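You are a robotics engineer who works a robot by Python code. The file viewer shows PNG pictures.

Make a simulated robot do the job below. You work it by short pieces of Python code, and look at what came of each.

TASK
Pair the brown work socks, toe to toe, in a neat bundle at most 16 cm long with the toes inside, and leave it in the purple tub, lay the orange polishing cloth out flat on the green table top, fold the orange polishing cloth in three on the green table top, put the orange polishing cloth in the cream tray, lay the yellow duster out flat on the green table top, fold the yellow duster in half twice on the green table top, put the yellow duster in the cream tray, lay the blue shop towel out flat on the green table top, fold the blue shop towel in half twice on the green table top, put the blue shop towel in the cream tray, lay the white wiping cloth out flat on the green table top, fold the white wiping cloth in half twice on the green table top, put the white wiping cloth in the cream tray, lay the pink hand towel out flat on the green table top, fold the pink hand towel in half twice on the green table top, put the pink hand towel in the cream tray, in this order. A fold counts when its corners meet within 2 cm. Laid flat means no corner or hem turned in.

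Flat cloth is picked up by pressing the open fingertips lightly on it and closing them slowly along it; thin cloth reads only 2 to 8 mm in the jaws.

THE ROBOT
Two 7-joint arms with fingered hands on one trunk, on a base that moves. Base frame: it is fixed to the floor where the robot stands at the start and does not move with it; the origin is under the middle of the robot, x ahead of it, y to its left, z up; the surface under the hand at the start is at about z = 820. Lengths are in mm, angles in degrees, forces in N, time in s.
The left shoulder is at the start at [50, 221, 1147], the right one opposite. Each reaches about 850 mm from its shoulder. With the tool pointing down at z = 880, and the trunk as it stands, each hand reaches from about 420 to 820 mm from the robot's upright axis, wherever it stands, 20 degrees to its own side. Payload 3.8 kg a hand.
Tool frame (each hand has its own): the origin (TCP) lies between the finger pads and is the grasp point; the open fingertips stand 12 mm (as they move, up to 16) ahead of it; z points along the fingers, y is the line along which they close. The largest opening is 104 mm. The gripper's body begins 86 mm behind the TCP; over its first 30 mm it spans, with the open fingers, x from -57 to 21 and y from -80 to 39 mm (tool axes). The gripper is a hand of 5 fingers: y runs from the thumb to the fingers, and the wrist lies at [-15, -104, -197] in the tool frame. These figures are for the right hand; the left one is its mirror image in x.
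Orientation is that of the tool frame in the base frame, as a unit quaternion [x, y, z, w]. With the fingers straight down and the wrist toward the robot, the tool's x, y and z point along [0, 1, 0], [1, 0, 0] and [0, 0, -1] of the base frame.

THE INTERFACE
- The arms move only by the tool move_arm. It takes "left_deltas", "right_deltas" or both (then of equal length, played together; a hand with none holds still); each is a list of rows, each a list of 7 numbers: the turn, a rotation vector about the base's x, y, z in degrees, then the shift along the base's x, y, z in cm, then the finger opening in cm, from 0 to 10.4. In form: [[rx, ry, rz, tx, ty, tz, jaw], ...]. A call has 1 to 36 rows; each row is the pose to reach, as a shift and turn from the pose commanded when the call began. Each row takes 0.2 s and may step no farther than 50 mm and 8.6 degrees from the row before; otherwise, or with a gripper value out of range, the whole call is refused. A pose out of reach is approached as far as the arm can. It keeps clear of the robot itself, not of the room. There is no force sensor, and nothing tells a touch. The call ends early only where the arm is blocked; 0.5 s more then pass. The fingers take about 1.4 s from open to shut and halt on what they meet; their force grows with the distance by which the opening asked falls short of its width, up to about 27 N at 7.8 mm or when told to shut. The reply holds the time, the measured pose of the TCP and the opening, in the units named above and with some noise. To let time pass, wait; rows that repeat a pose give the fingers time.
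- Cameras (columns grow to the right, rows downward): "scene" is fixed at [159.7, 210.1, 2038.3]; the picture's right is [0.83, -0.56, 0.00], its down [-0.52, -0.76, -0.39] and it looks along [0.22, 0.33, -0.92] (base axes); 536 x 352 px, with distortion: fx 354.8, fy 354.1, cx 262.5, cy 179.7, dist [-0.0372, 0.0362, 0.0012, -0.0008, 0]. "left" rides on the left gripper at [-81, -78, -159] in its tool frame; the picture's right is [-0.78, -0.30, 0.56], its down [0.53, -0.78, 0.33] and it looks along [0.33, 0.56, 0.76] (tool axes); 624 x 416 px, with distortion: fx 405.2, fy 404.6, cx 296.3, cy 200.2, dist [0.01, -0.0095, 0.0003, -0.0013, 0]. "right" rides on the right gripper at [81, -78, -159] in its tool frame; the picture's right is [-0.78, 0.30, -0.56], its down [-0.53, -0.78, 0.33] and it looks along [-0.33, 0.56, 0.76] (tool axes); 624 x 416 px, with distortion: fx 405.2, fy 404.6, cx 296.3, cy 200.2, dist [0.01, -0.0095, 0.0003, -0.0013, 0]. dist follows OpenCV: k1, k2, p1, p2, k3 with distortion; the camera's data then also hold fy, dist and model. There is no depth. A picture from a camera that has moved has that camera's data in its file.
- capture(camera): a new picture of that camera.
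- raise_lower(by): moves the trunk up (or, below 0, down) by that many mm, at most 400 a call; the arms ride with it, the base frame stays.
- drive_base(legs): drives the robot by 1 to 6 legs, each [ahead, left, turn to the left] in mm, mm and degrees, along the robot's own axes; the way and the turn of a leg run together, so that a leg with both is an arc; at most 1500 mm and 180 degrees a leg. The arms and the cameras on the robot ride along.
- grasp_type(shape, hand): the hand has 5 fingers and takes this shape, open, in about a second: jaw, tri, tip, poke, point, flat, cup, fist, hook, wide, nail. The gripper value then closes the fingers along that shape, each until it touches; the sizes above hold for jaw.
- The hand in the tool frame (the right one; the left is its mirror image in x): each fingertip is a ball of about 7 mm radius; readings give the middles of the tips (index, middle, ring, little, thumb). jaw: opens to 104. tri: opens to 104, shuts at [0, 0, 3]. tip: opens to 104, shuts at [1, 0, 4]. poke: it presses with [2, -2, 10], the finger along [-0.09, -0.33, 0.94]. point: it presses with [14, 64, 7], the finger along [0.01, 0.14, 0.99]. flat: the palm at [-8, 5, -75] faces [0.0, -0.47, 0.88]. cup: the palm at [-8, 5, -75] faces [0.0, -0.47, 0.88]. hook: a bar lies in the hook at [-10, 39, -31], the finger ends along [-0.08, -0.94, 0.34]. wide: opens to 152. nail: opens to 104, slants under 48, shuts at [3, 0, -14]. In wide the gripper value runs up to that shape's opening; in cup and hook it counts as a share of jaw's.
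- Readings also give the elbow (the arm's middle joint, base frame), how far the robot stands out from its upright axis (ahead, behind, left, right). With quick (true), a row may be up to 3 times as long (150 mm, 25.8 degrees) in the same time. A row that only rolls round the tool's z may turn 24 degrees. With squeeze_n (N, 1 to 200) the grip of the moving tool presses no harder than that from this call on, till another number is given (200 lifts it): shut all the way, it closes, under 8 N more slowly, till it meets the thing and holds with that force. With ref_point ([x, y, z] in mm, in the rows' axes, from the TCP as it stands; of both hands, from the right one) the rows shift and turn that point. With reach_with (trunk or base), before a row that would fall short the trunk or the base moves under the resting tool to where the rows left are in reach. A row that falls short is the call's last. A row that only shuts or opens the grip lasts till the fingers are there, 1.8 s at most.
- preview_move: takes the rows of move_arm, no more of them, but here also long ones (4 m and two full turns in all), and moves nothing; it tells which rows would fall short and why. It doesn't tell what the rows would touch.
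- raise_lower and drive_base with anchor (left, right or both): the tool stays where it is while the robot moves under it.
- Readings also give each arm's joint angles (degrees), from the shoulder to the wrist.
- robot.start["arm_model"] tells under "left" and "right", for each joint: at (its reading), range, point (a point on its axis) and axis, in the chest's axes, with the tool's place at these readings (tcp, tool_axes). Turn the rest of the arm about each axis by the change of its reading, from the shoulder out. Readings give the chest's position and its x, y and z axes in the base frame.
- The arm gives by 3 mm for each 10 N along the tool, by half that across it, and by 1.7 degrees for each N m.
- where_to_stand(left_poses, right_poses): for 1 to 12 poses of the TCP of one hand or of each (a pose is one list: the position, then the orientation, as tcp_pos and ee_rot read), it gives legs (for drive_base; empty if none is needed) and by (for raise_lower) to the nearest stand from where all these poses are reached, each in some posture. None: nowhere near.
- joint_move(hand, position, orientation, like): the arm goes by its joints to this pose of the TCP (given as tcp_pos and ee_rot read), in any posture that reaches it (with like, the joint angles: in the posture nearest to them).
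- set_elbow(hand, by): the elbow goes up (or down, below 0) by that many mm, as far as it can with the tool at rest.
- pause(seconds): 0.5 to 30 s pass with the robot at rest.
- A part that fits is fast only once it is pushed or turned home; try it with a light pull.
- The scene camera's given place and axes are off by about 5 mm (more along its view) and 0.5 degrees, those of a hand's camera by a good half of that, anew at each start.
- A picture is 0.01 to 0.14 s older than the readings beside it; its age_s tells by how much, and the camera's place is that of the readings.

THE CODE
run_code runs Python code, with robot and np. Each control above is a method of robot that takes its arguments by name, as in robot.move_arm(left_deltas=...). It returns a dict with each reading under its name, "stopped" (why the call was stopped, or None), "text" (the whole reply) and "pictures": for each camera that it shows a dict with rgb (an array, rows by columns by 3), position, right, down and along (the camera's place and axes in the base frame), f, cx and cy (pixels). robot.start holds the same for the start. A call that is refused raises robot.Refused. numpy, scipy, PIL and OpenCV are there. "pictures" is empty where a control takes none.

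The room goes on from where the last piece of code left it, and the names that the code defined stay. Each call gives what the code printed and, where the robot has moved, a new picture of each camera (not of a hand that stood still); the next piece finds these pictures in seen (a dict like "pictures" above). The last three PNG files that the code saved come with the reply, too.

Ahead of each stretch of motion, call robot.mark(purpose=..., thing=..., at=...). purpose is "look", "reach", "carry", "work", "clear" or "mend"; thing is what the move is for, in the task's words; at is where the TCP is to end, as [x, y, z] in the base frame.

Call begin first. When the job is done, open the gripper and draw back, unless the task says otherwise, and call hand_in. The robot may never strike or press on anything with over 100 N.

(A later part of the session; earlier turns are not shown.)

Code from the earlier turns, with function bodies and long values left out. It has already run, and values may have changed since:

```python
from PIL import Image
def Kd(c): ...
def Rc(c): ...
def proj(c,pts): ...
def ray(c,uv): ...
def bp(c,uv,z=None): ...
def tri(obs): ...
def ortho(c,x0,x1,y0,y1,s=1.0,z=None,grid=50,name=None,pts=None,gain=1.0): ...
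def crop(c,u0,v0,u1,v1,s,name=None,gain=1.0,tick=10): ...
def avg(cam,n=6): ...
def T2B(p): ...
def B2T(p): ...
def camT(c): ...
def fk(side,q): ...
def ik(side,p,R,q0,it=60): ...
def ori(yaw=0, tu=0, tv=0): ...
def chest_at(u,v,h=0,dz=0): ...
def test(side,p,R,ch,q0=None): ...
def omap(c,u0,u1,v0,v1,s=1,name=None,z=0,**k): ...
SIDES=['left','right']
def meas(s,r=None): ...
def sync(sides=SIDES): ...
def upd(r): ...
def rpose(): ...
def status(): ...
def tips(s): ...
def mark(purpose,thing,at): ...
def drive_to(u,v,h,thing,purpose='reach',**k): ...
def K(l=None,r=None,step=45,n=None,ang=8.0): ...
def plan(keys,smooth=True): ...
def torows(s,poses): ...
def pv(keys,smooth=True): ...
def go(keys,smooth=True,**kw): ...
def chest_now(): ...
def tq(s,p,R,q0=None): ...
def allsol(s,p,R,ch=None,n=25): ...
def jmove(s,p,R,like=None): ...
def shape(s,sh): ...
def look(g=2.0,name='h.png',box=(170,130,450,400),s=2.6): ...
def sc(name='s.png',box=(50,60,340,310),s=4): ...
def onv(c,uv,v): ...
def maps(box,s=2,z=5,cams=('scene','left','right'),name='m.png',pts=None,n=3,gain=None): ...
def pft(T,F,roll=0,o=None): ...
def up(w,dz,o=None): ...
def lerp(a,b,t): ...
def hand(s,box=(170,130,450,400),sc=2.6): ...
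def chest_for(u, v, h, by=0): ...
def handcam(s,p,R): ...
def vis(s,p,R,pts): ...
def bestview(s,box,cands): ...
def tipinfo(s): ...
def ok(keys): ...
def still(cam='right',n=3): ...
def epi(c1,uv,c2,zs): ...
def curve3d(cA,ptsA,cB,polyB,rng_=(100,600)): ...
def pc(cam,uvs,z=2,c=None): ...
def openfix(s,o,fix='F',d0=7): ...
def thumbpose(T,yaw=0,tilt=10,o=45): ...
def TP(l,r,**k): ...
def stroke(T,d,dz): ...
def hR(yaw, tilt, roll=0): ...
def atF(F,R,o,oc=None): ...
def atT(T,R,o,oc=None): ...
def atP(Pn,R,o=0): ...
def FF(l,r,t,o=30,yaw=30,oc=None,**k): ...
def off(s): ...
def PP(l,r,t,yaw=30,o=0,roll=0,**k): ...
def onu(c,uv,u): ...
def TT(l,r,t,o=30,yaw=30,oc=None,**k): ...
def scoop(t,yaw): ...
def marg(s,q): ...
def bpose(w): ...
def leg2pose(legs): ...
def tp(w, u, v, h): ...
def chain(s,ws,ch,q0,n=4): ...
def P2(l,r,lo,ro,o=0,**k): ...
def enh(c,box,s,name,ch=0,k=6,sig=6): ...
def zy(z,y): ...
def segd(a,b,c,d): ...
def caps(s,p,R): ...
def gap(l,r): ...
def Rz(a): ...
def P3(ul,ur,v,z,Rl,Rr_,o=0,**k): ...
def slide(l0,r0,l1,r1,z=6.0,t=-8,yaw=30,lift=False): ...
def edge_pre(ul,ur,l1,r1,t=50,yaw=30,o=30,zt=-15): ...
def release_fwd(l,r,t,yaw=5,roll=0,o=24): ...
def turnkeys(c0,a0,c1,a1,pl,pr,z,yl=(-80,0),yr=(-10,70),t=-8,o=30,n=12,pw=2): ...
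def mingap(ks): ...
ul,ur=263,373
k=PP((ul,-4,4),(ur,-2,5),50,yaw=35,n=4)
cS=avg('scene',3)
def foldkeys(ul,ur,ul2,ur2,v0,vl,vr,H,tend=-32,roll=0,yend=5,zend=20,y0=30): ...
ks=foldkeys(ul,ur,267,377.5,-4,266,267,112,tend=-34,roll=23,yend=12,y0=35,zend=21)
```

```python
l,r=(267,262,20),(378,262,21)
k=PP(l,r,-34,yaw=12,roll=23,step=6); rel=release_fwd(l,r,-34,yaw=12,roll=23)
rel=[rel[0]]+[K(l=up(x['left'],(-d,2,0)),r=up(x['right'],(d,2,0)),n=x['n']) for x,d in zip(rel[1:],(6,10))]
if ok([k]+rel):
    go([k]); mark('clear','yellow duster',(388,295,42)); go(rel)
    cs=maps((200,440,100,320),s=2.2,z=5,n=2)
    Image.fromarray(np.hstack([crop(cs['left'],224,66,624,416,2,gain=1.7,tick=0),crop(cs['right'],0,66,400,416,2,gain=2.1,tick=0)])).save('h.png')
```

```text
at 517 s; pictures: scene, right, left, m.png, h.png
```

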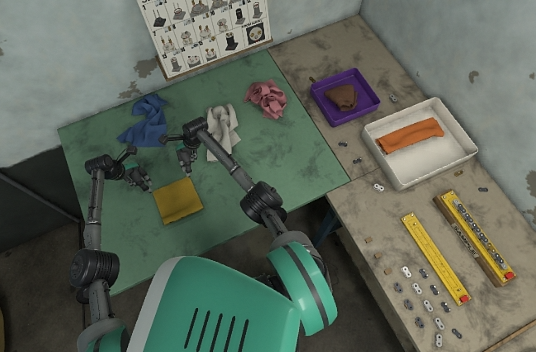

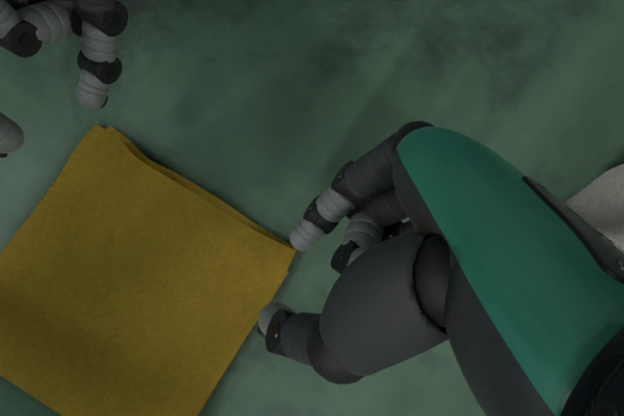

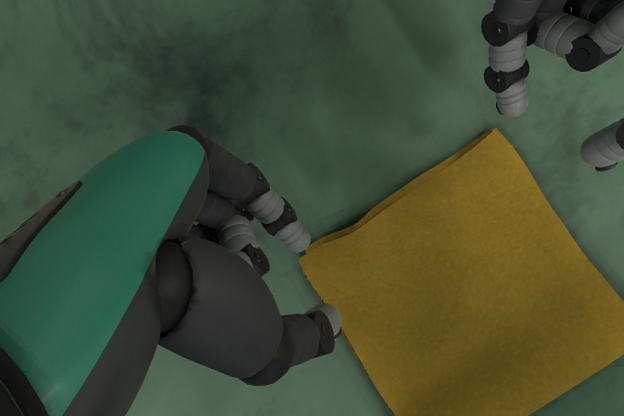

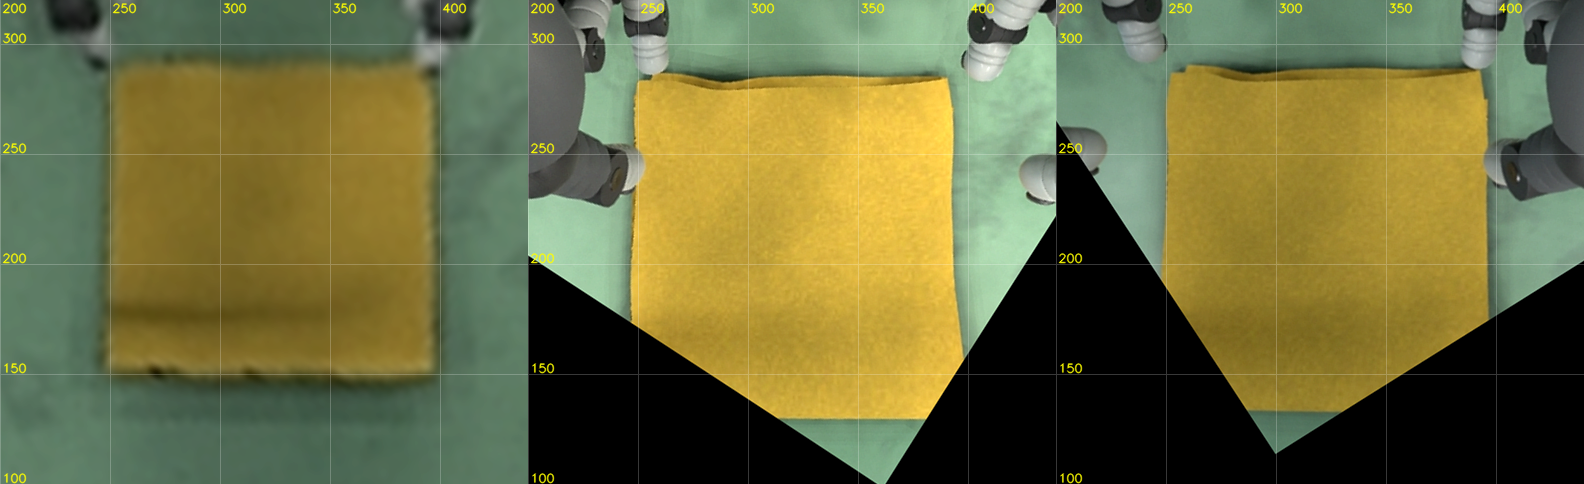

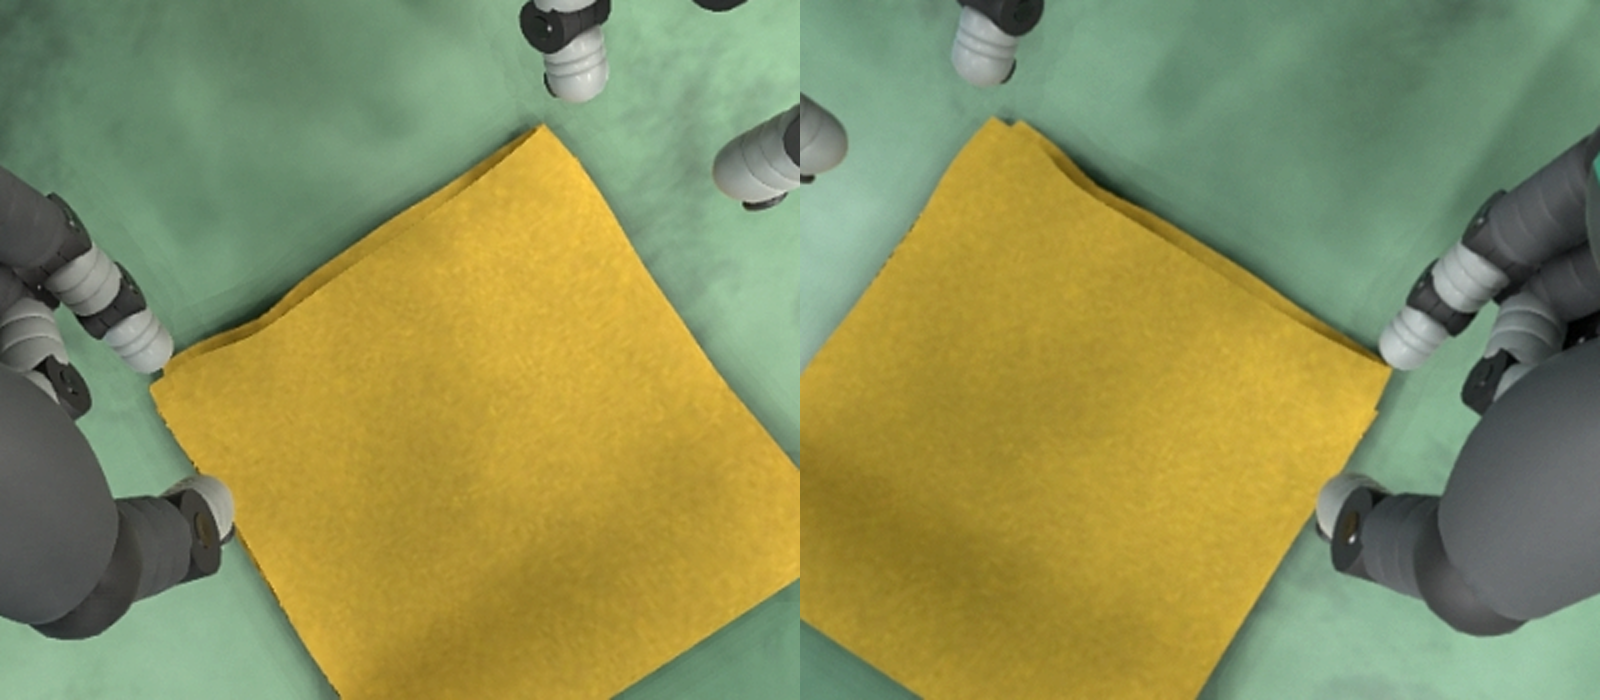

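```python
Rs=hR(25,-8)
ks=[K(l=atP((215,300,95),hR(-15,-5,10),34),r=atF((345,240,48),hR(20,-18,-10),32),step=22),
    K(l=atP((190,300,150),hR(-15,25),34),r=atF((323,192,24),Rs,32),step=22),
    K(l=atP((190,300,150),hR(-15,25),34),r=atF((323,191,8.5),Rs,32),step=5)]
ks2=[K(r=atF((323,191,8.5),Rs,32),n=1),K(r=atF((323,110,8.5),Rs,32),step=20),K(r=atF((323,45,8.5),Rs,32),step=18),K(r=atF((323,29,8.5),Rs,32),step=9)]
if ok(ks+ks2):
    mark('work','yellow duster',(323,29,9)); go(ks); tipinfo('right'); go(ks2); tipinfo('right')
    cs=maps((200,440,-50,170),s=2.4,z=6,n=2,cams=('scene','right'))
```

```text
right open 31.2 err [ 0.5 -2.5  0.8] tool [[0.6, 22.7, 3.8], [-0.4, -23.8, 4.3]] F,T [[323.1, 188.2, 10.2], [343.5, 146.7, 14.9]]
right open 33.7 err [-0.2 -3.   0.6] tool [[0.6, 22.7, 3.8], [0.2, -24.0, 3.7]] F,T [[322.4, 25.7, 10.0], [342.3, -16.3, 15.3]]
at 524 s; pictures: scene, right, left, m.png
```

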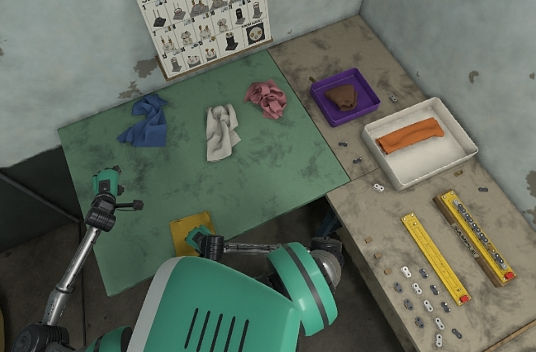

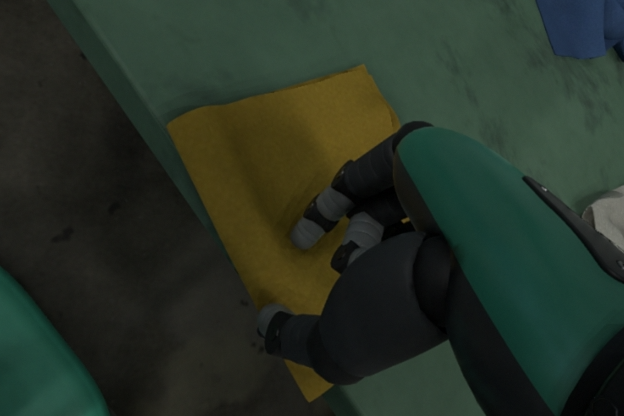

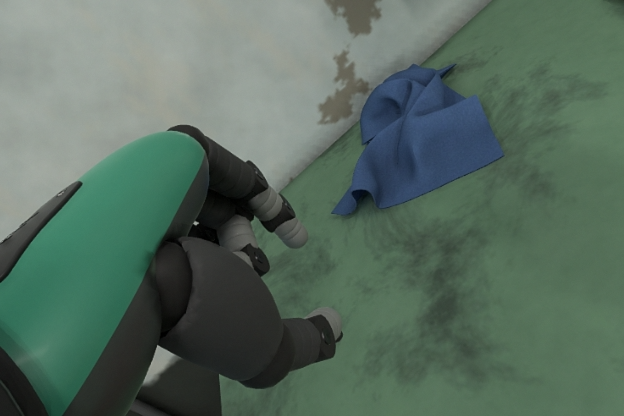

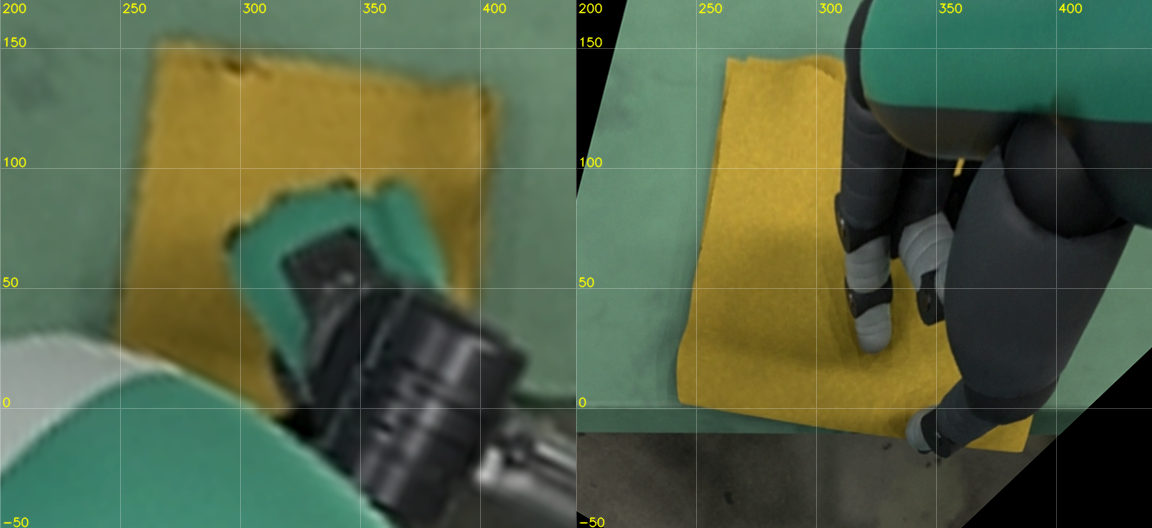

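```python
Rs2=hR(31,-10); Rg=hR(22,50)
ks=[K(r=atF((323,15,8.2),Rs2,32),n=3),K(r=atF((323,15,8.2),Rs2,32),n=1)]
ks2=[K(r=atF((322,12,34),hR(28,0),38),n=3),K(r=atF((314,-12,42),hR(24,34),44),n=5),K(r=atT((324,-38,-17),Rg,46),n=3),K(r=atT((316,-9,-16),Rg,46),n=3)]
if ok(ks+ks2):
    go(ks,smooth=False); cR=avg('right',2); a=omap(cR,200,440,-50,170,2.4,z=8,gain=1.9)
    mark('reach','yellow duster',(313,-3,8)); go(ks2); tipinfo('right')
    cS=avg('scene',2); b=omap(cS,200,440,-50,170,2.4,z=8,gain=1.3); Image.fromarray(np.hstack([a,b])).save('m.png')
    Image.fromarray(hand('right',(80,130,450,400),2.6)).save('h.png')
```

```text
["right hand would fall short: row 14, 15, 16, 17, 18 (row 14: the arm would meet the robot's body; short by 10.0 mm and 5.0 degrees; the last pose is in reach with the tru"]
at 524 s; pictures: scene
```

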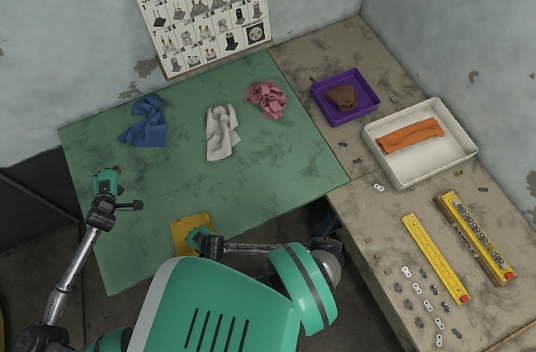

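```python
Rg=hR(40,50)
ks2=[K(r=atF((322,12,34),hR(32,0),38),n=3),K(r=atF((310,-10,42),hR(40,34),44),n=5),K(r=atT((332,-36,-17),Rg,46),n=3),K(r=atT((318,-8,-16),Rg,46),n=3)]
if ok(ks+ks2):
    go(ks,smooth=False); cR=avg('right',2); a=omap(cR,200,440,-50,170,2.4,z=8,gain=1.9)
    mark('reach','yellow duster',(313,-3,8)); go(ks2); tipinfo('right')
    cS=avg('scene',2); b=omap(cS,200,440,-50,170,2.4,z=8,gain=1.3); Image.fromarray(np.hstack([a,b])).save('m.png')
    Image.fromarray(hand('right',(80,130,450,400),2.6)).save('h.png')
```

```text
right open 46.0 err [-0.2 -2.7 -0.2] tool [[0.0, 29.8, 4.3], [-1.8, -30.2, 2.5]] F,T [[292.8, 19.1, 29.3], [319.1, -9.3, -16.6]]
at 529 s; pictures: scene, right, m.png, h.png
```

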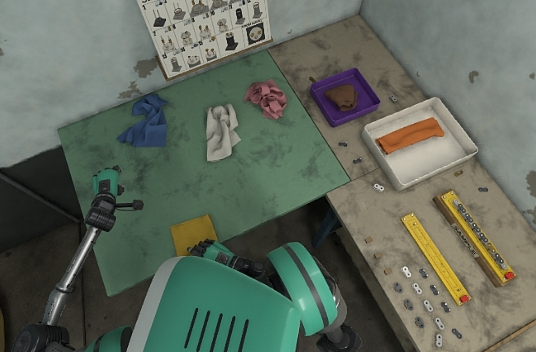

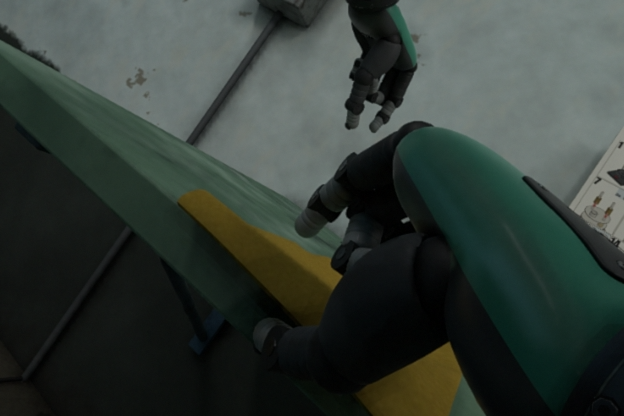

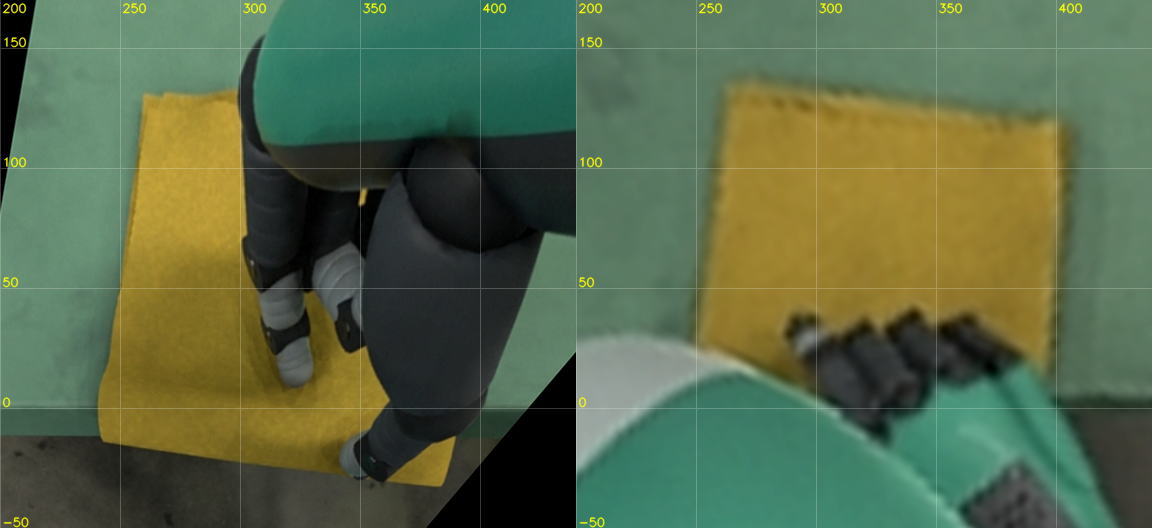

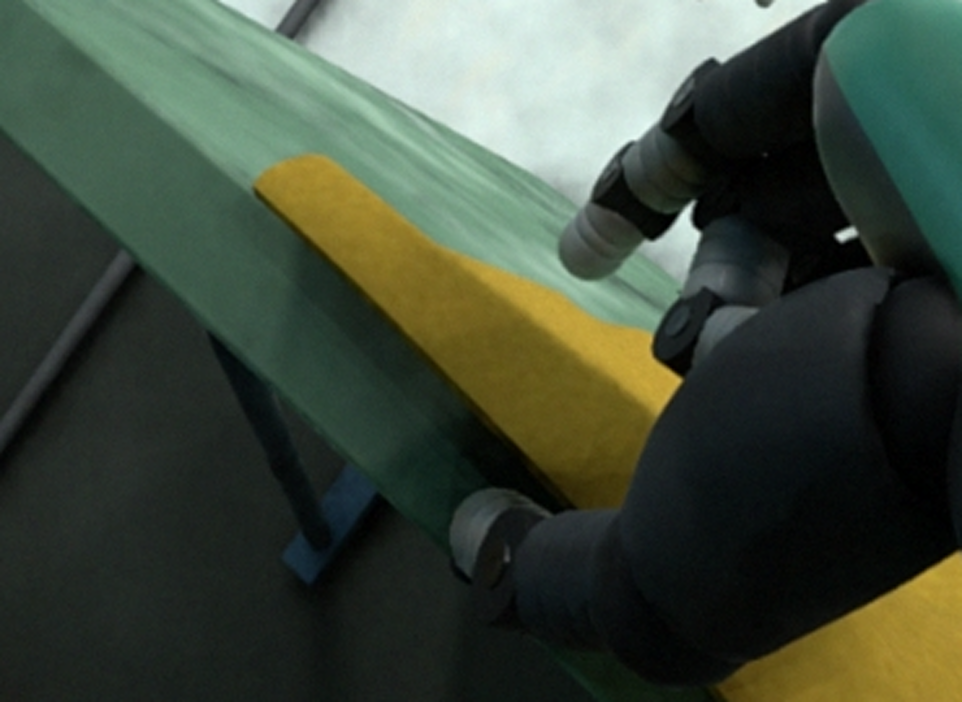

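```python
w=atP((315.5,0,8),Rg,0)
go([K(r=w,n=5),K(r=w,n=2)],squeeze_n=8); tipinfo('right')
ks=[K(r=atP((318,8,32),hR(36,50)),step=12),K(r=atP((326,50,95),hR(28,47)),step=22),K(r=atP((345,110,150),hR(18,42)),step=26),K(r=atP((390,160,190),hR(0,38)),step=28)]
if ok(ks):
    mark('carry','yellow duster',(390,160,190)); go(ks); tipinfo('right')
    Image.fromarray(np.hstack([hand('right',(60,130,450,416),2.2),hand('left',(324,0,624,286),2.2)])).save('h.png'); cS=sc(box=(130,140,280,280),s=6)
```

```text
right open 0.0 err [ 1.9 -2.   0.5] tool [[1.5, 8.1, 5.4], [-0.3, -9.4, 4.3]] F,T [[311.9, 2.2, 13.7], [320.9, -5.6, 0.7]]
right open 0.0 err [ 0.7 -2.8  0.1] tool [[1.6, 5.9, 5.3], [0.9, -10.4, 4.2]] F,T [[389.1, 163.0, 192.5], [389.7, 149.8, 182.9]]
at 536 s; pictures: scene, right, h.png, s.png
```

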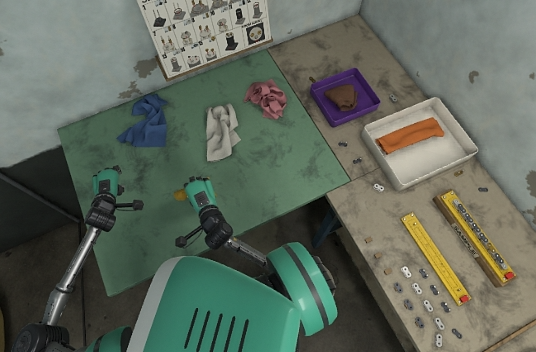

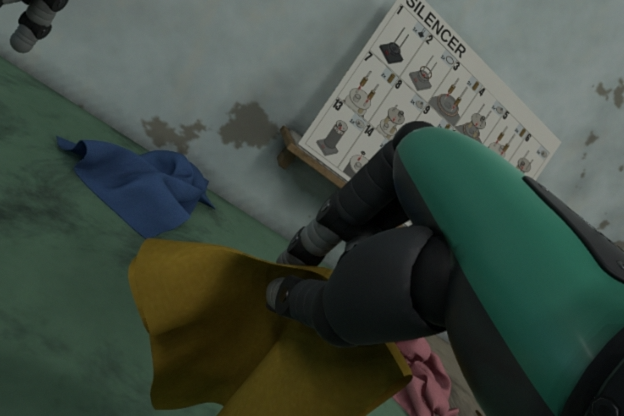

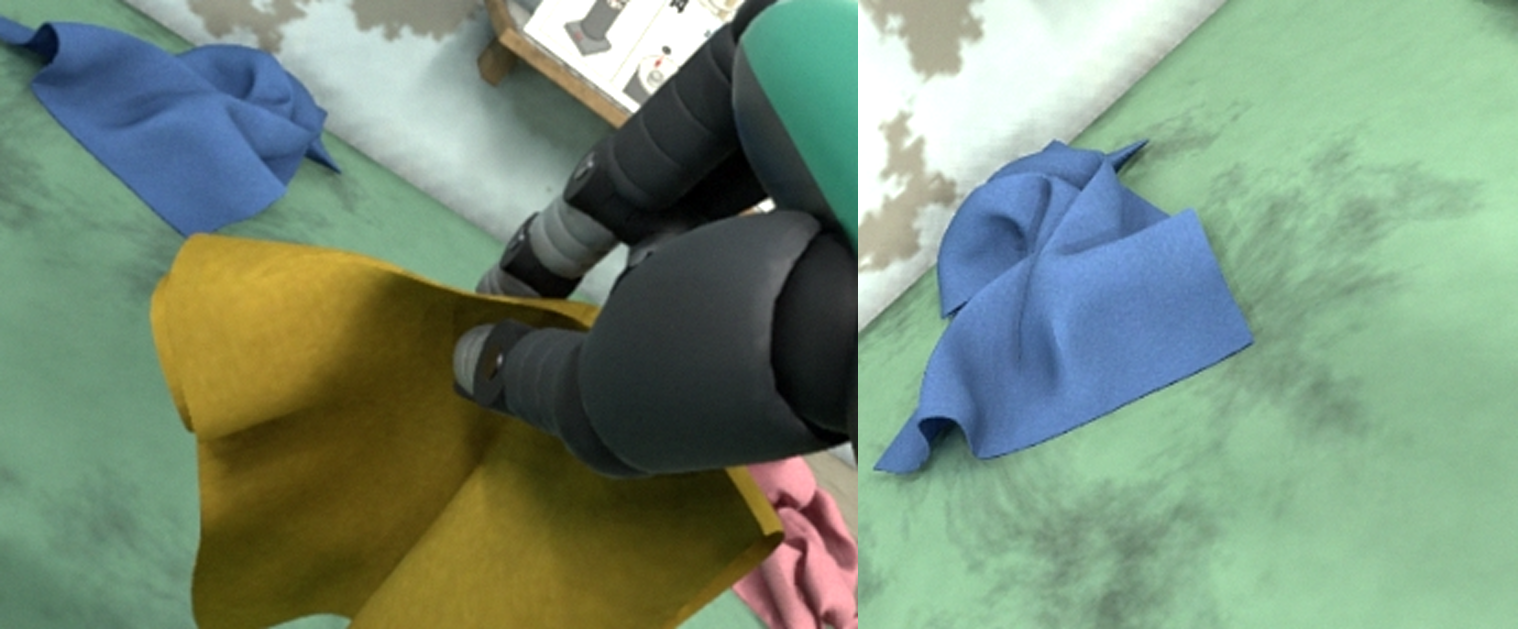

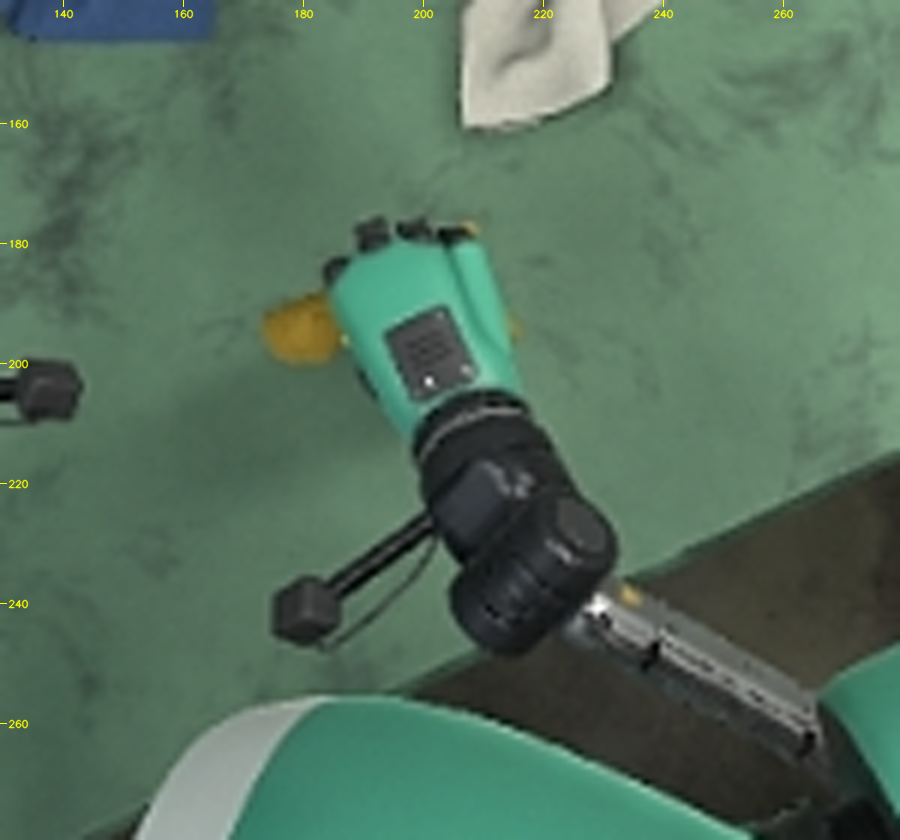

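```python
r=drive_to(440,-290,-10,'yellow duster',purpose='carry'); status()
ks=[K(r=atP((800,130,225),hR(-35,26)),step=40),K(r=atP((1100,30,228),hR(-68,20)),step=40),K(r=atP((1290,-22,205),hR(-86,18)),step=30),K(r=atP((1330,-26,165),hR(-88,18)),step=15)]
if ok(ks):
    mark('carry','yellow duster',(1330,-26,165)); go(ks); tipinfo('right'); still('right',4)
    cR=avg('right',1); crop(cR,0,100,500,416,2.4,'h.png',gain=1.5,tick=20); cS=sc(box=(350,80,510,210),s=6)
```

```text
t 537.7 robot uvh [ 433.4 -285.    -9.8] chest [ 433. -298.  415.] pitch 3.5 out [636.0, 382.0, 492.0, 340.0]
left [411.9 328.  154.4] err [0. 0. 0.] 0.0 open 35.0 tip q [ 49.  46. -56. 105.  20. -48.  48.] elb [ 63. -23. 268.]
right [585.  152.6 192.3] err [0. 0. 0.] 0.0 open 0.0 tip q [ -2.  12. -33. 135. -37. -60.  38.] elb [ 704. -308.  124.]
right open 0.0 err [ 0.5 -0.5  0.4] tool [[2.1, 5.2, 4.3], [-1.4, -10.8, 4.4]] F,T [[1335.7, -24.2, 166.1], [1320.6, -28.3, 161.1]]
[None, None, None, None] [913, 836, 514]
at 545 s; pictures: scene, right, left, h.png, s.png
```

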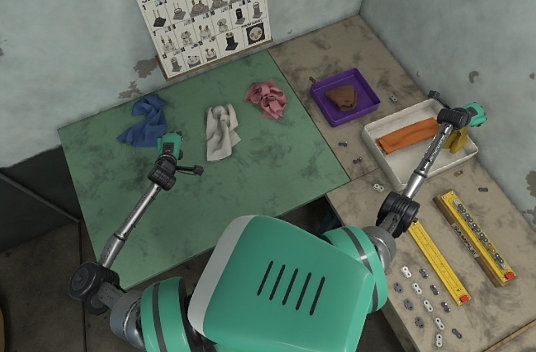

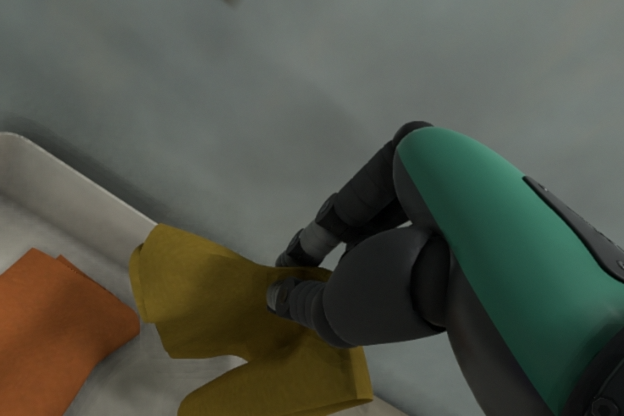

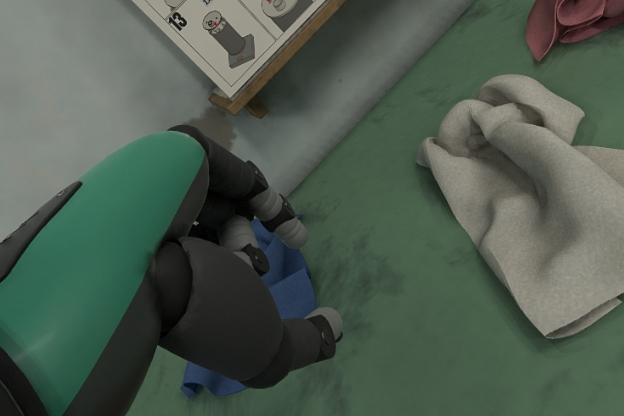

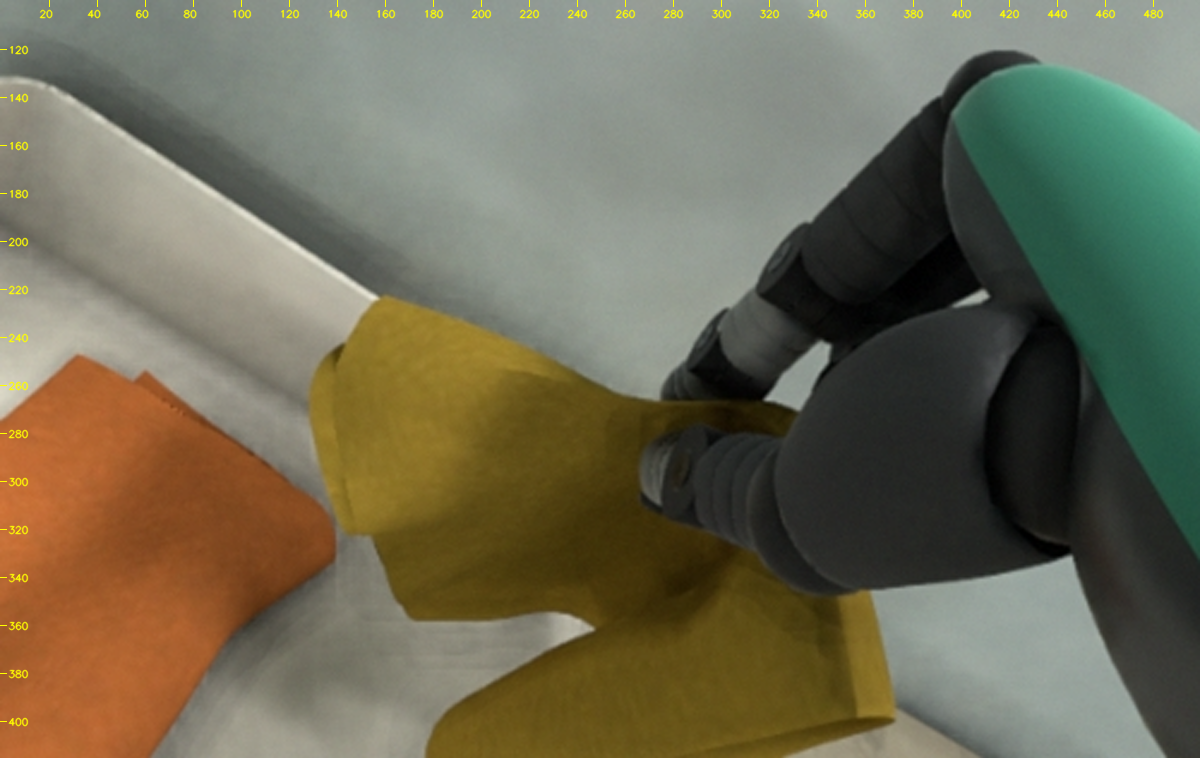

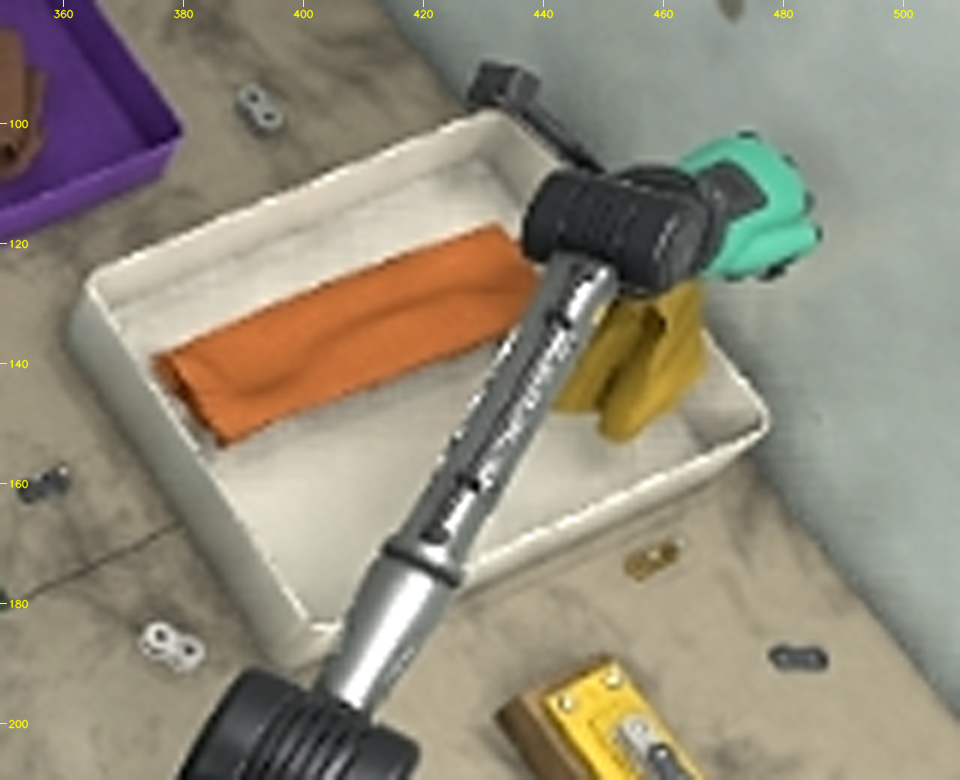

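```python
ks=[K(r=atP((1345,-30,143),hR(-88,20)),step=12),K(r=atP((1325,-32,122),hR(-88,24)),step=14),K(r=atP((1270,-33,80),hR(-88,30)),step=18),K(r=atP((1228,-34,48),hR(-88,32)),step=14),K(r=atP((1205,-34,34),hR(-88,31)),step=10)]
if ok(ks):
    mark('carry','yellow duster',(1205,-34,34)); go(ks); tipinfo('right')
    cR=avg('right',1); crop(cR,0,60,500,416,2.4,'h.png',gain=1.5,tick=20); cS=sc(box=(350,80,510,210),s=6)
```

```text
right open 0.0 err [ 0.1 -1.4  0.9] tool [[2.1, 5.2, 4.3], [-1.4, -10.8, 4.4]] F,T [[1209.9, -33.2, 36.8], [1196.4, -37.1, 28.4]]
at 548 s; pictures: scene, right, h.png, s.png
```

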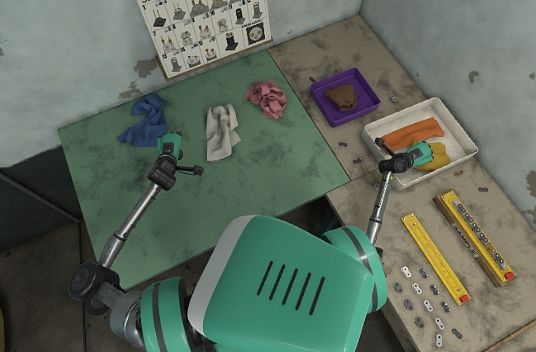

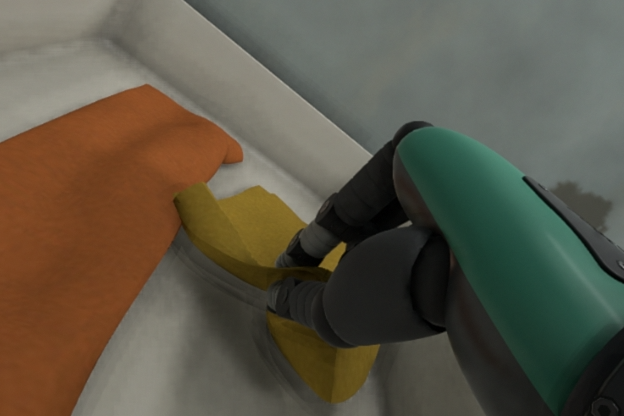

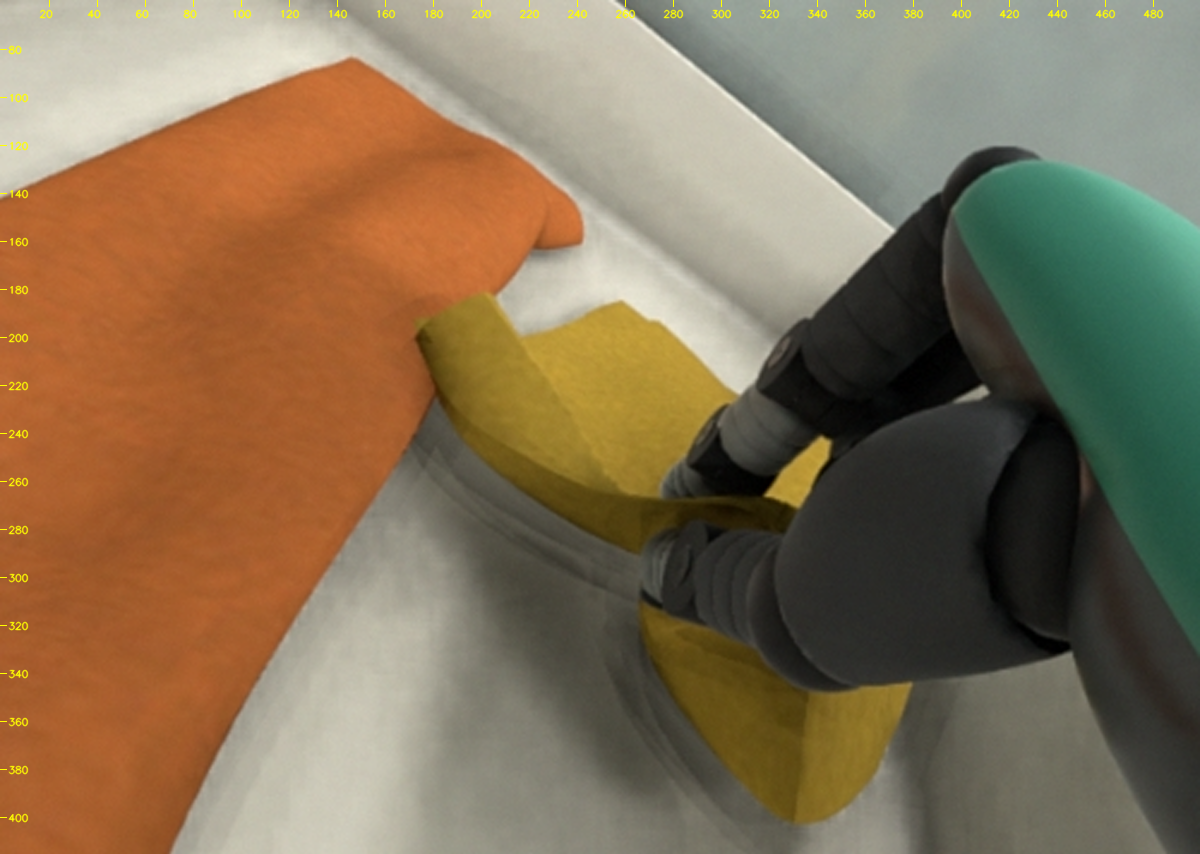

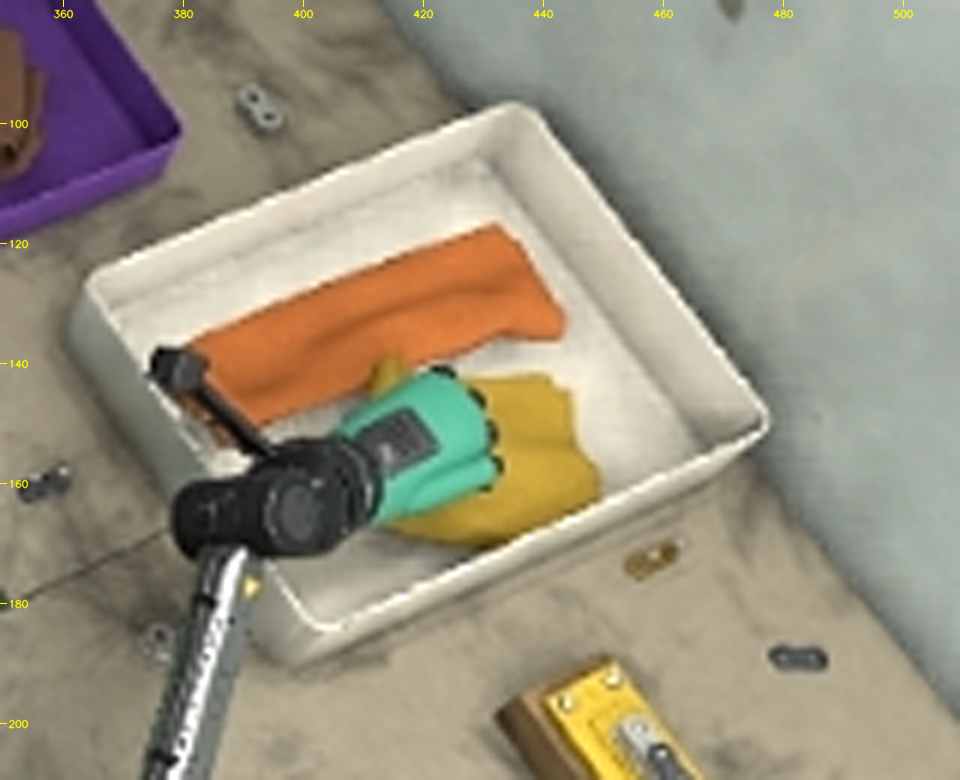

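```python
R_=hR(-88,28)
ks=[K(r=atP((1194,-32,22),R_),n=2),K(r=atT((1183,-32,14),R_,40),n=3),K(r=atT((1158,-32,18),hR(-88,20),44),n=3),K(r=atT((1150,-34,55),hR(-88,16),44),n=3),K(r=atP((1195,-75,125),hR(-80,8),44),n=4)]
if ok(ks):
    mark('clear','yellow duster',(1195,-75,125)); go(ks)
    cR=avg('right',3); crop(cR,0,60,400,416,2.6,'h.png',gain=1.5,tick=20); cS=sc(box=(350,80,510,210),s=6)
    omap(cR,1060,1410,-120,160,2.6,'m.png',z=10,gain=1.5)
```

```text
at 552 s; pictures: scene, right, h.png, s.png, m.png
```

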